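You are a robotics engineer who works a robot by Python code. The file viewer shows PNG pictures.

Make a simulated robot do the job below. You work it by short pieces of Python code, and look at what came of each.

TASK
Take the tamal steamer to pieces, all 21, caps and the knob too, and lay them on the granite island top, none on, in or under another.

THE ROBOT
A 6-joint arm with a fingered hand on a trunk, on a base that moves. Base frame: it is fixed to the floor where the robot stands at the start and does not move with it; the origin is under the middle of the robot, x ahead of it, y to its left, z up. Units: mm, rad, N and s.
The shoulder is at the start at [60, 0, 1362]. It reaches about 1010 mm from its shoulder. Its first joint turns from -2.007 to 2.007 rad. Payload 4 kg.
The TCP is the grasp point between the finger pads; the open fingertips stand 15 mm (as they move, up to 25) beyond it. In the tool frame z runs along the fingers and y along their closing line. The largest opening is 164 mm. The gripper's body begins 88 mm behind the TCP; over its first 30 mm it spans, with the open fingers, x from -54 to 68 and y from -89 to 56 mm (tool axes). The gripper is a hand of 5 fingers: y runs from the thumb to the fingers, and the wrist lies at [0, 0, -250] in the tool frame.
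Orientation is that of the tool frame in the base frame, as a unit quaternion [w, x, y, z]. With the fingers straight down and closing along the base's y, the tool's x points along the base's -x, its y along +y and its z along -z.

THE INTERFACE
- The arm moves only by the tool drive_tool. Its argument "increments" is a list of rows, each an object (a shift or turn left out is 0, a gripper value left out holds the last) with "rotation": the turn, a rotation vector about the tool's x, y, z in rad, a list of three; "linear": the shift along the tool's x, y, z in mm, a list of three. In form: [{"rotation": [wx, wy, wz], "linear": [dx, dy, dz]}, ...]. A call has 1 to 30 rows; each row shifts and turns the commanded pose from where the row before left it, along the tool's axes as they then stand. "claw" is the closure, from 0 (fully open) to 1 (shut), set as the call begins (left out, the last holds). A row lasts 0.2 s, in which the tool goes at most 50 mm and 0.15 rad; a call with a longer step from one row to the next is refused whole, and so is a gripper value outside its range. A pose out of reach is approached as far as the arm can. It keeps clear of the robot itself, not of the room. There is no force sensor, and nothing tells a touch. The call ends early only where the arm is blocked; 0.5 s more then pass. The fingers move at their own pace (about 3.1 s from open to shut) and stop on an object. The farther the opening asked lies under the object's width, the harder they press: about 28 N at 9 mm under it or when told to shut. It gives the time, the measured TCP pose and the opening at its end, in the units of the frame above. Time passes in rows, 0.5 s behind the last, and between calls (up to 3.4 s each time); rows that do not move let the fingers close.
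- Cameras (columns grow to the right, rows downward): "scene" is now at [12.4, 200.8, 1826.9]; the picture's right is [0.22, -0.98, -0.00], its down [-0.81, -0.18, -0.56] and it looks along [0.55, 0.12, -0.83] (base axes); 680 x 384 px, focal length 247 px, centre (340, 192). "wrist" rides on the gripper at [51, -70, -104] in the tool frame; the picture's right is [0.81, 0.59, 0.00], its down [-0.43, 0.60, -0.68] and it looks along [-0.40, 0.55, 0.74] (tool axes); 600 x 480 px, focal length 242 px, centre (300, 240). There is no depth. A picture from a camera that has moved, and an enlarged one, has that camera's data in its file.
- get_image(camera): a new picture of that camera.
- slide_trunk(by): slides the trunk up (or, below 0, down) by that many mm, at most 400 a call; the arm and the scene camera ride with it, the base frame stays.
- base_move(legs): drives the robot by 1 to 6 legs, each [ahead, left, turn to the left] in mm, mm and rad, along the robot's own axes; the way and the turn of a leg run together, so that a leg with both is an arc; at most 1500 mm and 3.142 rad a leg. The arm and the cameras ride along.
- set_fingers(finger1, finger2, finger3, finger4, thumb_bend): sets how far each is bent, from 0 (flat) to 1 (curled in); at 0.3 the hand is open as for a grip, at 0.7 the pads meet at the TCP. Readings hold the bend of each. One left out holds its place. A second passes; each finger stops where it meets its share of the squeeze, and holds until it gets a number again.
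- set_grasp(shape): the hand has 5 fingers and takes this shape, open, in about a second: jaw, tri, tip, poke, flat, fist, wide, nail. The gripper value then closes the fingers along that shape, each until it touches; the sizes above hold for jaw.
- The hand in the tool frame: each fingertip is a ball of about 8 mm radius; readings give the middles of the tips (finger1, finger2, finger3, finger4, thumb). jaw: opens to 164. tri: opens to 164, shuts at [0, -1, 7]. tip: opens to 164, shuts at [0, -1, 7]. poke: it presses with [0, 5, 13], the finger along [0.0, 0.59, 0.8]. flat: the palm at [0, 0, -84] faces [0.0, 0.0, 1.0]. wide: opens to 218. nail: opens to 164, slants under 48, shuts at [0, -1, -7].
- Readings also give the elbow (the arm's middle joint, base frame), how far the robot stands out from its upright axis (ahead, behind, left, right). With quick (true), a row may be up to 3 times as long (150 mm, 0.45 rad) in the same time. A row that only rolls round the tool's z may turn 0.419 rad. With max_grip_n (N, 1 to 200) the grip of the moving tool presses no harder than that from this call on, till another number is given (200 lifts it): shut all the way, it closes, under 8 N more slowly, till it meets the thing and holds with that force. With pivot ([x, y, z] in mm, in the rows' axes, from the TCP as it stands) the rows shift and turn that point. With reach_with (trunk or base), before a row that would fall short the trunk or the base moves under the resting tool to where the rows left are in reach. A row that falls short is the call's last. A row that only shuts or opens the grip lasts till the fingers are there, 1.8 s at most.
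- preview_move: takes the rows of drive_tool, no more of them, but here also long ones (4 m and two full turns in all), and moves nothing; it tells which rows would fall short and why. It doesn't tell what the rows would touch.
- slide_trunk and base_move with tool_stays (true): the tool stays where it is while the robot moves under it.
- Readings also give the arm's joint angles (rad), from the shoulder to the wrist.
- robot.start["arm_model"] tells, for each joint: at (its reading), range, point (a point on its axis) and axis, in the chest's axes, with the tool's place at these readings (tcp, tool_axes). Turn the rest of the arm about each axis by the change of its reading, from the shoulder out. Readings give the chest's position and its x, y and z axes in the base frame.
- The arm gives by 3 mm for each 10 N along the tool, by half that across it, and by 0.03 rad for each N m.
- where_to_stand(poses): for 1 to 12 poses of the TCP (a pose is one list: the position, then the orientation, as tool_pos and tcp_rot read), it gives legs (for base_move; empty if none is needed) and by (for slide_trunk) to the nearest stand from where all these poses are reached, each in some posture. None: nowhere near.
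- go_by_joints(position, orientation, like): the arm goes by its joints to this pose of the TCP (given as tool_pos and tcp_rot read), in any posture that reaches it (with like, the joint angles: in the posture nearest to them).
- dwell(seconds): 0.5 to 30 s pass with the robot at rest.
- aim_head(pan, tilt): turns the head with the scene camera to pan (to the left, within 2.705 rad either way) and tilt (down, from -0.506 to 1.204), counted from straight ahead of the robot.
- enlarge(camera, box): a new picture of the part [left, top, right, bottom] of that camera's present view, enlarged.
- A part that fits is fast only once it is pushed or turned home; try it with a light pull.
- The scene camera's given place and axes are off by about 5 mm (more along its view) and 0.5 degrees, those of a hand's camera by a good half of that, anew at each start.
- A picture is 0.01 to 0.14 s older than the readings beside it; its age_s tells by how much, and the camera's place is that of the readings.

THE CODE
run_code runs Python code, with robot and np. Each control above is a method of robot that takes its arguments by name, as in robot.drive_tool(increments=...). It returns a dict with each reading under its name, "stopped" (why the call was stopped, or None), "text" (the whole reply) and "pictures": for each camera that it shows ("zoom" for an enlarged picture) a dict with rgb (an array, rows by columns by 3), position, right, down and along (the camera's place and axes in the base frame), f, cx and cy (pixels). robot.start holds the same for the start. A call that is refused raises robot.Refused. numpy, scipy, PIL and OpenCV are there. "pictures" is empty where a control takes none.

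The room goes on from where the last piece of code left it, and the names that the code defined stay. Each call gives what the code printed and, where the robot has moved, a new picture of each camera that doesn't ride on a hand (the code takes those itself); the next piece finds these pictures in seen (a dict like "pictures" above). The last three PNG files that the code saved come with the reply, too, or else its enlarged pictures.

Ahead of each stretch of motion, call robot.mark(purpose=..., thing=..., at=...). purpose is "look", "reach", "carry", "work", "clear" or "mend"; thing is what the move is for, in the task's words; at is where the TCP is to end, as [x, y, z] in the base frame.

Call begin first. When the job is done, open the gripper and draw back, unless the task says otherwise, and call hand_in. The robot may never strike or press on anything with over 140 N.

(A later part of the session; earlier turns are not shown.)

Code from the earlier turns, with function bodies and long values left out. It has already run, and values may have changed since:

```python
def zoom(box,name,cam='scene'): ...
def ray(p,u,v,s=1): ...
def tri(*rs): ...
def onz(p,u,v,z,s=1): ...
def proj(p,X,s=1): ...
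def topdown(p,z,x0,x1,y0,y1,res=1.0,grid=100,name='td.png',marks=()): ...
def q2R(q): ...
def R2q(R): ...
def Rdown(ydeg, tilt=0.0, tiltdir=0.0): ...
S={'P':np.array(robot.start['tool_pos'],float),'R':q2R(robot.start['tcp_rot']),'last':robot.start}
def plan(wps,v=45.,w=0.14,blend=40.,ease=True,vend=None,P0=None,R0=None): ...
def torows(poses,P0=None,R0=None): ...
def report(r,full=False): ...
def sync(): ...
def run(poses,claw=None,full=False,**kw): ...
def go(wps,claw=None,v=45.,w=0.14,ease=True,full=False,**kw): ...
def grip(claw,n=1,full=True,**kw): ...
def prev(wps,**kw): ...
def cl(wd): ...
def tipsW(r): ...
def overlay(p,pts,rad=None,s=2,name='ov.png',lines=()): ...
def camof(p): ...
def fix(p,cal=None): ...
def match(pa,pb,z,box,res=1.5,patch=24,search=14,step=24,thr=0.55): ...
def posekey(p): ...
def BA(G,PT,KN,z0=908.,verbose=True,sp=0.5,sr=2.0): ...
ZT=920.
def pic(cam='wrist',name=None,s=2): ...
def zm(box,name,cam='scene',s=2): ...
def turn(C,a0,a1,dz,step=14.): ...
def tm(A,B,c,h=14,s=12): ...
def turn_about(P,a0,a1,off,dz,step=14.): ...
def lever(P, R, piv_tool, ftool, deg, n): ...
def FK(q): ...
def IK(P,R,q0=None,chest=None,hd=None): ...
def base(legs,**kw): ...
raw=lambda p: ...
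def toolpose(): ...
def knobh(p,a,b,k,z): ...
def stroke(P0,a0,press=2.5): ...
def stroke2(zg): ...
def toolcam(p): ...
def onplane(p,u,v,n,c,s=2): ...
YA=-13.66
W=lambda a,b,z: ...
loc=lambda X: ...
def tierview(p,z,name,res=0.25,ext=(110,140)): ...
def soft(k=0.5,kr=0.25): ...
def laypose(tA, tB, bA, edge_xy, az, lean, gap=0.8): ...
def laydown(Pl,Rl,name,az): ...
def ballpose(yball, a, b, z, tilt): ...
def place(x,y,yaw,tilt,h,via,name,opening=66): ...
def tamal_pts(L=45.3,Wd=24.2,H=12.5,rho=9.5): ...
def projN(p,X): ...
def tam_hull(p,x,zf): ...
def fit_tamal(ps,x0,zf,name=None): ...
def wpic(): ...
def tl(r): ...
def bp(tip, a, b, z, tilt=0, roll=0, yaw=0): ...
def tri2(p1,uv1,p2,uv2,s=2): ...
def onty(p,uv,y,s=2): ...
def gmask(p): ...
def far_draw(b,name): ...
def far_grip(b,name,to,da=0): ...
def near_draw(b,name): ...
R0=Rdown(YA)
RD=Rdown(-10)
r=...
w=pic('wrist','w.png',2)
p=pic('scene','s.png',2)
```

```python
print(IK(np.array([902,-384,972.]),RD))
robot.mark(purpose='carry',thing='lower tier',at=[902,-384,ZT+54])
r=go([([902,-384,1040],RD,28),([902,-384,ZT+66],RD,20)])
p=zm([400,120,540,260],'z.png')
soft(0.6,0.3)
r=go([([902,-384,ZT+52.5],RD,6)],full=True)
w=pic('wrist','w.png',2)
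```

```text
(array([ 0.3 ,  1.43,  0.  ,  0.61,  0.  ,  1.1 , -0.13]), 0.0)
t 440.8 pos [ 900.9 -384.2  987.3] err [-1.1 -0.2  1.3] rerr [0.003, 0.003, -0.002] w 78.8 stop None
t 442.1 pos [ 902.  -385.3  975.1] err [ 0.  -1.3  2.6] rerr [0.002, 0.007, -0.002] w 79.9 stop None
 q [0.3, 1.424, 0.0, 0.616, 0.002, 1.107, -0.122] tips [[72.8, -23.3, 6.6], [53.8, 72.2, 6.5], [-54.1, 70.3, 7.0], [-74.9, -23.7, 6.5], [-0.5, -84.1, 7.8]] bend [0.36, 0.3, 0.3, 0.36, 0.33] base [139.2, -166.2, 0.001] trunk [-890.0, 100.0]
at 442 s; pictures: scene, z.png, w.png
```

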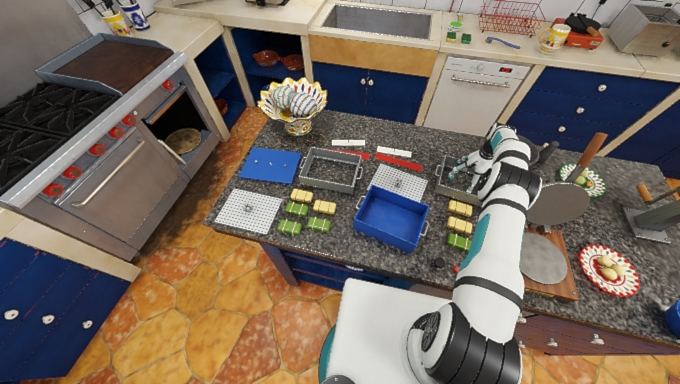

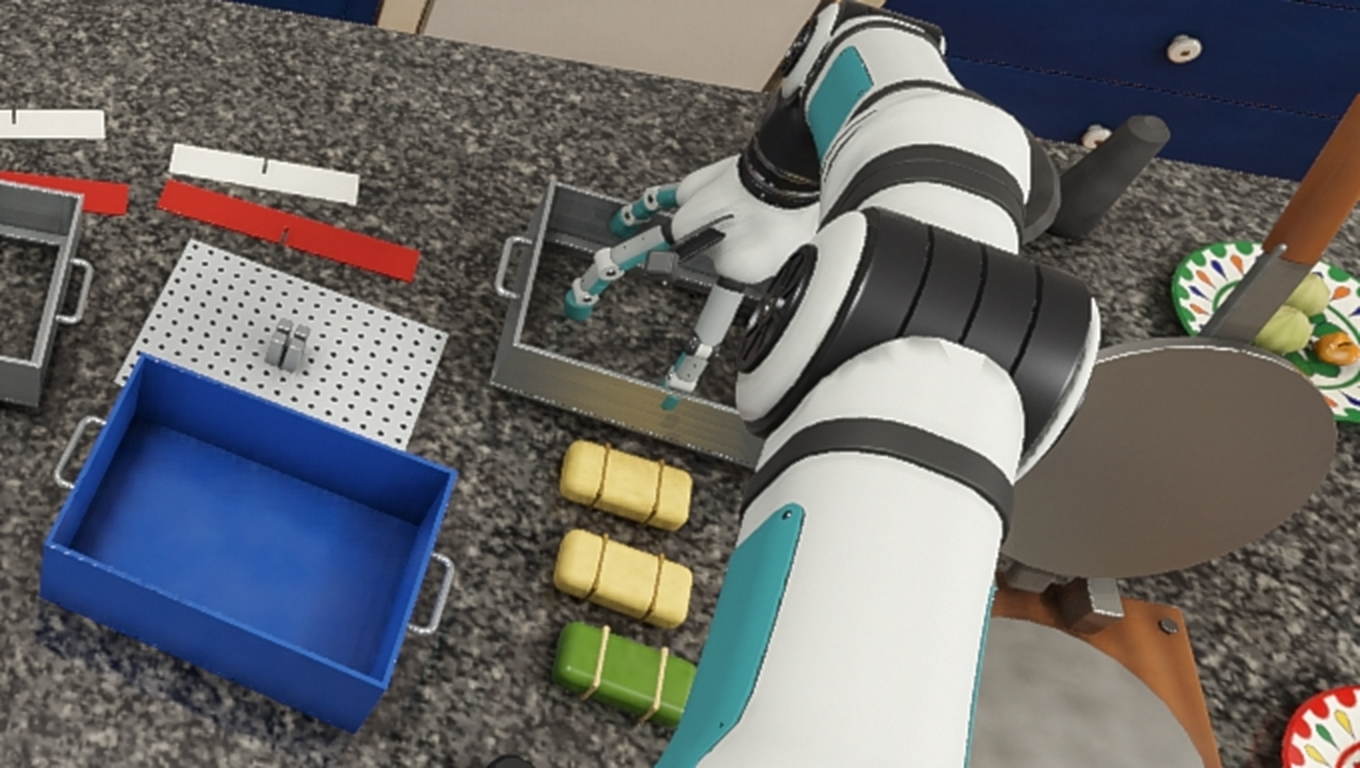

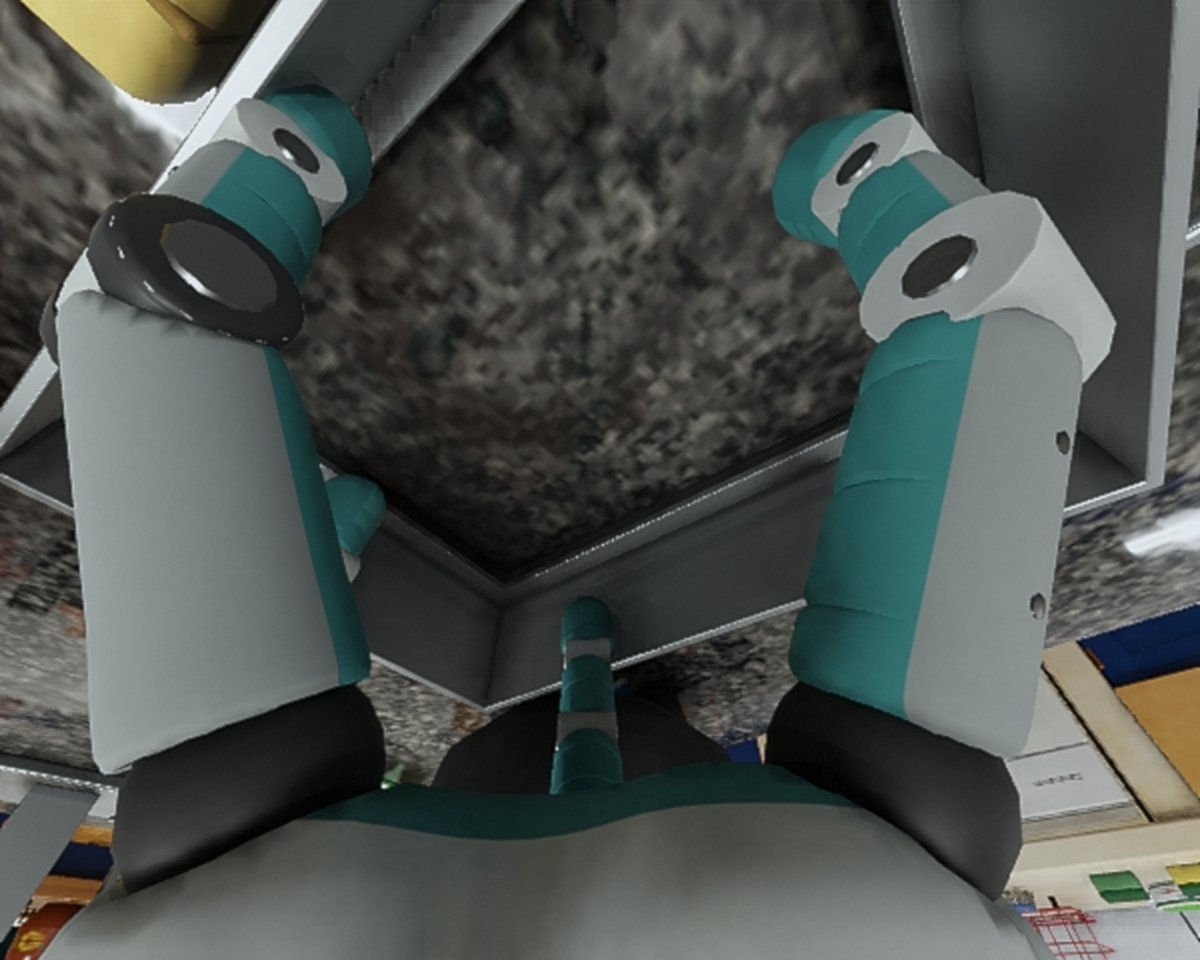

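```python
robot.mark(purpose='clear',thing='lower tier',at=[640,-290,1250])
r=run([(S['P']+[0,0,d],RD) for d in (1.5,3)],claw=cl(130))
r=run(plan([([901,-384,1000],RD,16),([898,-383,1050],RD,30)],ease=False))
r=go([([850,-365,1130],RD,42),([640,-290,1250],RD,42)],claw=0.0,full=True)
w=pic('wrist','w.png',2); p=zm([195,115,525,300],'z.png'); topdown(p,ZT+5,430,1180,-600,700,res=0.95,grid=0,name='td.png')
```

```text
t 443.0 pos [ 901.6 -381.9  975. ] err [-0.4  2.1 -0.5] rerr [0.003, 0.003, -0.002] w 134.3 stop None
t 444.3 pos [ 898.5 -382.6 1049.7] err [ 0.5  0.4 -0.3] rerr [0.003, 0.003, -0.002] w 129.2 stop None
t 447.4 pos [ 640.9 -291.9 1252.1] err [ 0.9 -1.9  2.1] rerr [0.003, 0.003, -0.002] w 163.1 stop None
 q [0.279, 0.183, 0.0, 1.997, 0.002, 0.963, -0.101] tips [[84.8, -27.5, 7.2], [53.4, 73.0, 6.6], [-52.8, 73.2, 5.7], [-85.5, -28.1, 5.0], [0.2, -90.0, 6.4]] bend [0.3, 0.3, 0.3, 0.3, 0.3] base [139.2, -166.2, 0.001] trunk [-890.0, 100.0]
at 447 s; pictures: scene, w.png, z.png, td.png
```

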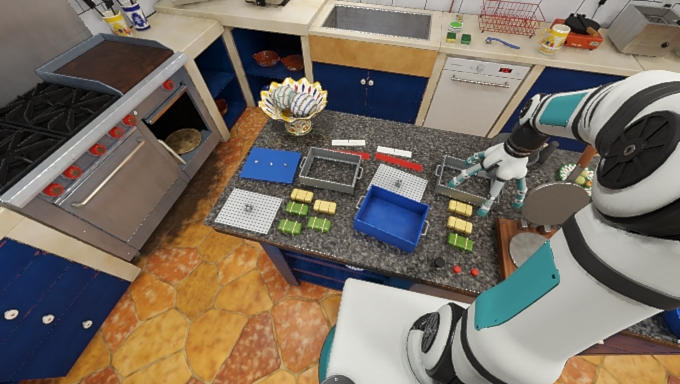

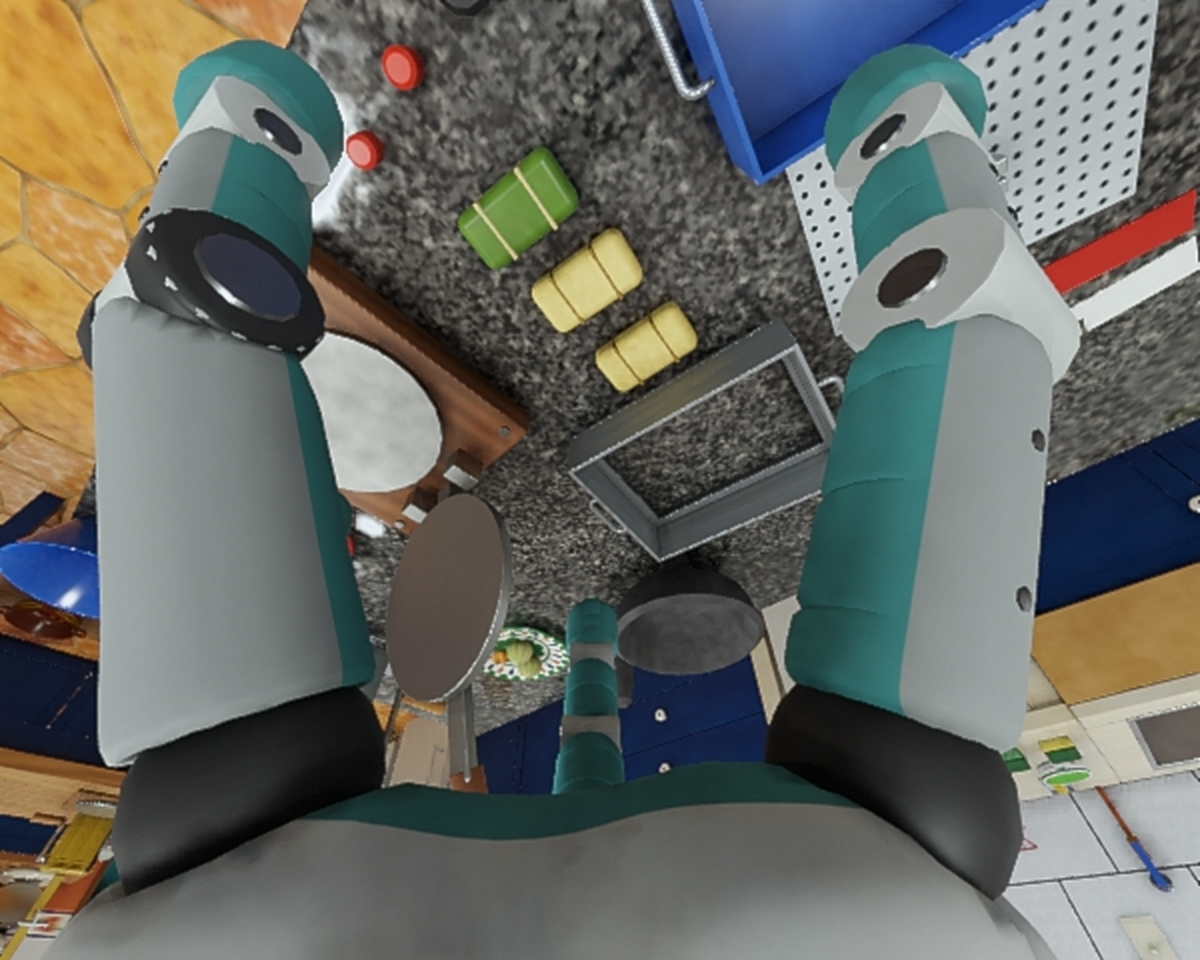

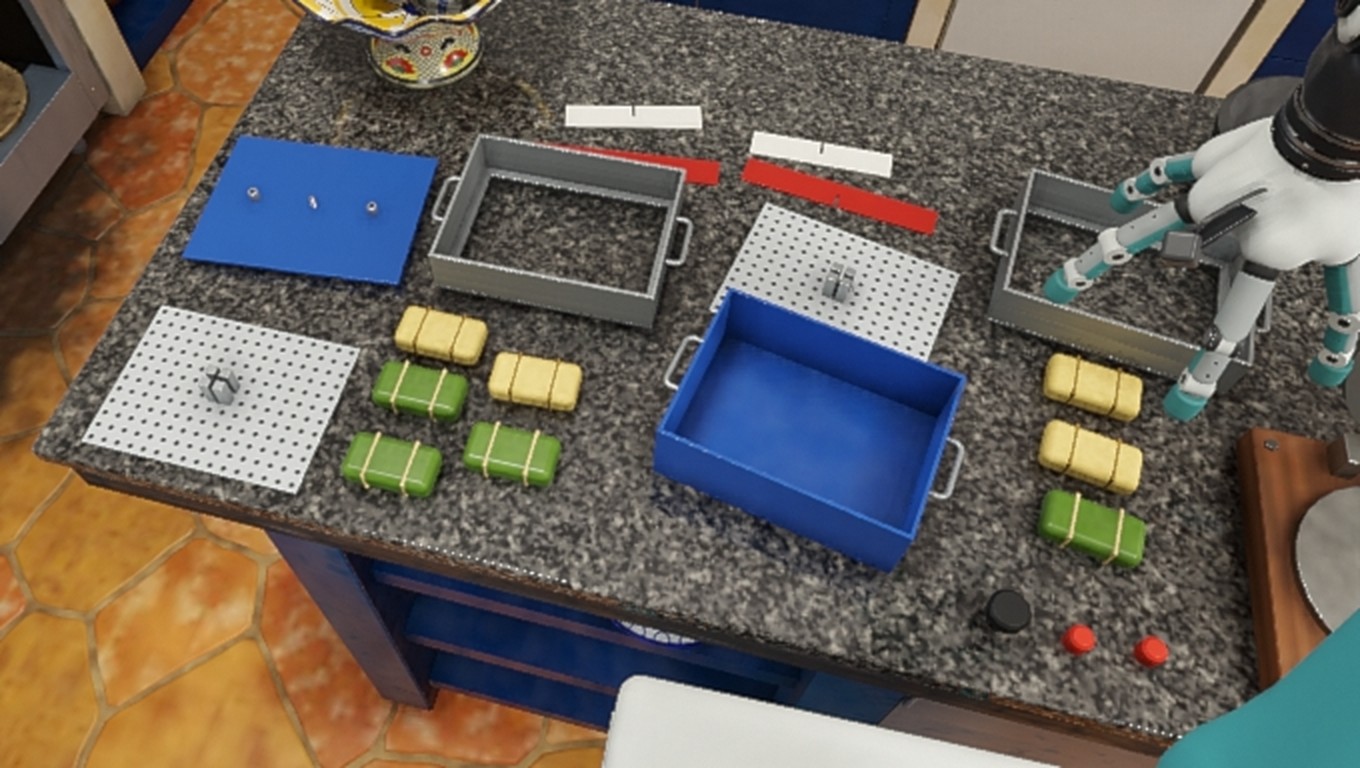

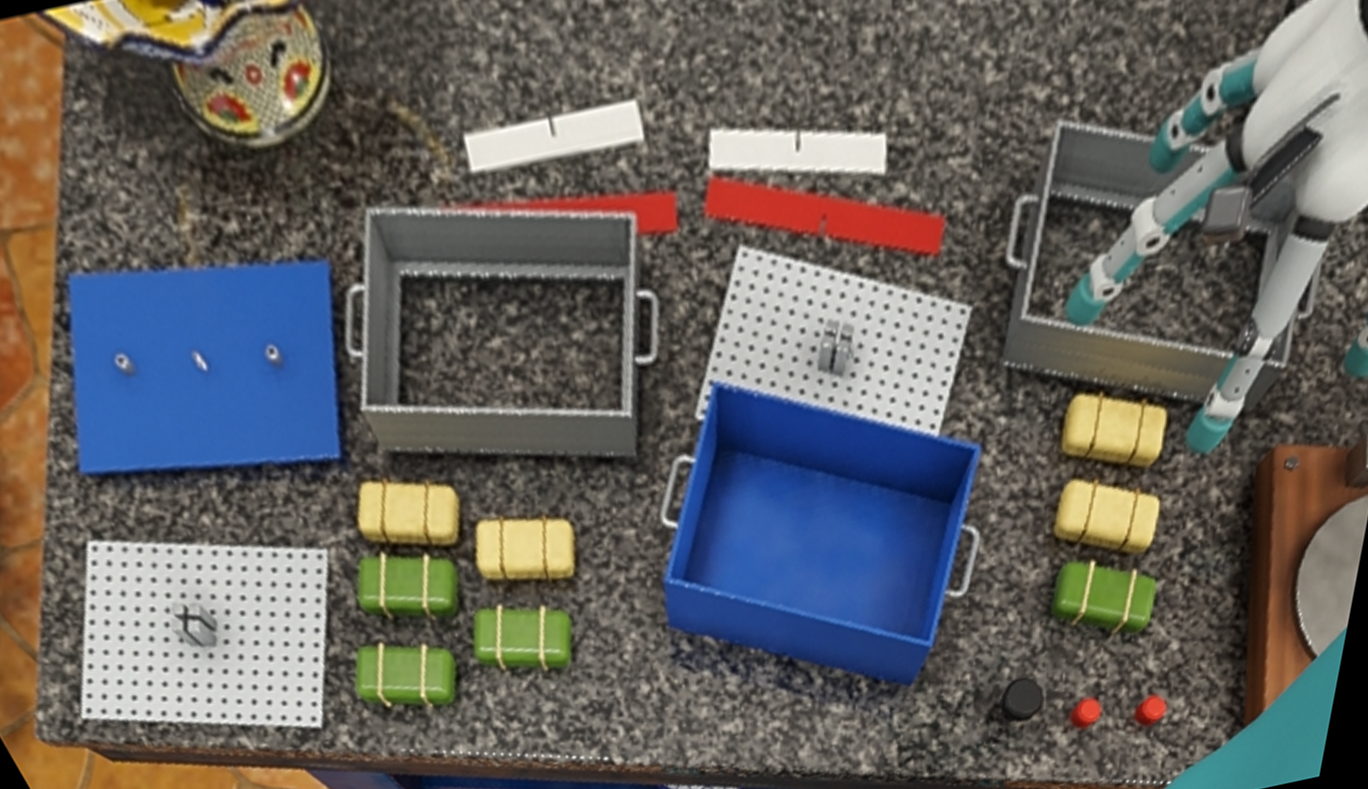

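```python
print('upper tier rim',[onz(p,u,v,ZT+66.5,2).round() for u,v in [(481,136),(686,169),(657,293),(430,256)]])
print('upper red far edge',[onz(p,u,v,ZT+2,2).round() for u,v in [(720,162),(555,145)]],'near right',onz(p,718,185,ZT+2,2).round())
print('pan rim',[loc(onz(p,u,v,1004,2)).round() for u,v in [(727,290),(965,377)]],'plate',[loc(onz(p,u,v,ZT+2.5,2)).round() for u,v in [(768,205),(959,275),(710,310)]])
z=zm([365,140,435,180],'z.png'); z2=zm([420,245,490,285],'z2.png')
```

```text
upper tier rim [array([923., 327., 987.]), array([922.,  92., 986.]), array([750.,  94., 986.]), array([747., 332., 986.])]
upper red far edge [array([1001.,   59.,  922.]), array([986., 258., 922.])] near right [964.  56. 922.]
pan rim [array([  87.,  119., 1004.]), array([  91., -119., 1004.])] plate [array([279., 135., 923.]), array([276., -90., 922.]), array([113., 140., 922.])]
at 447 s; pictures: z.png, z2.png
```

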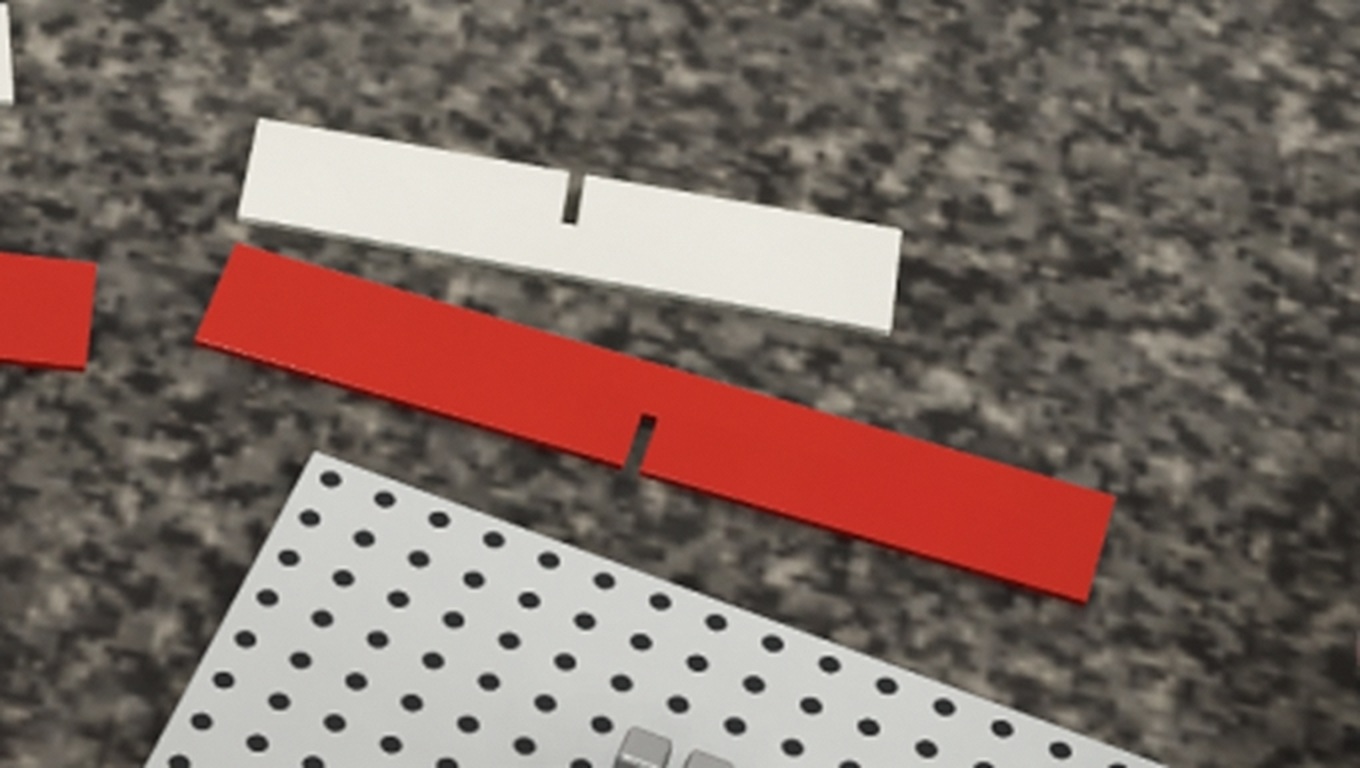

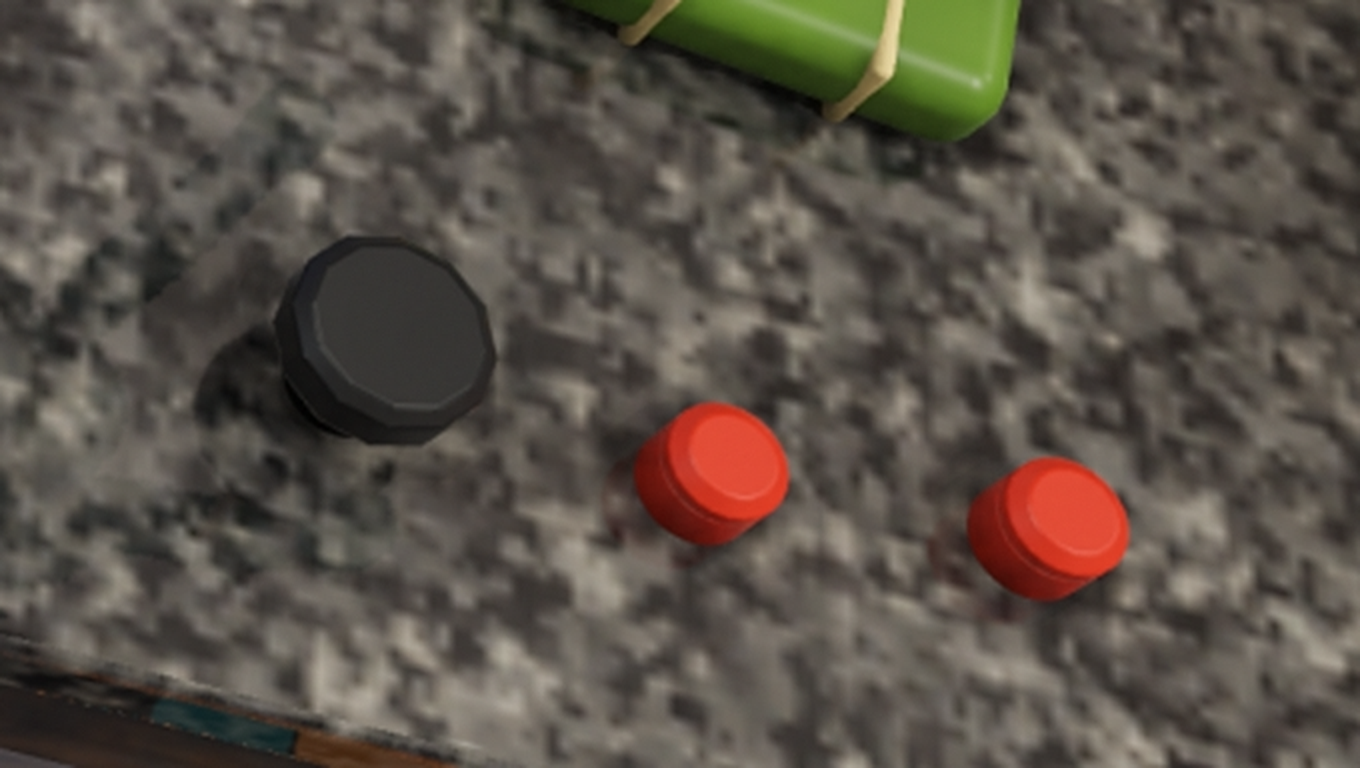

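Request:
hand_in()

```text
Handed in.
```

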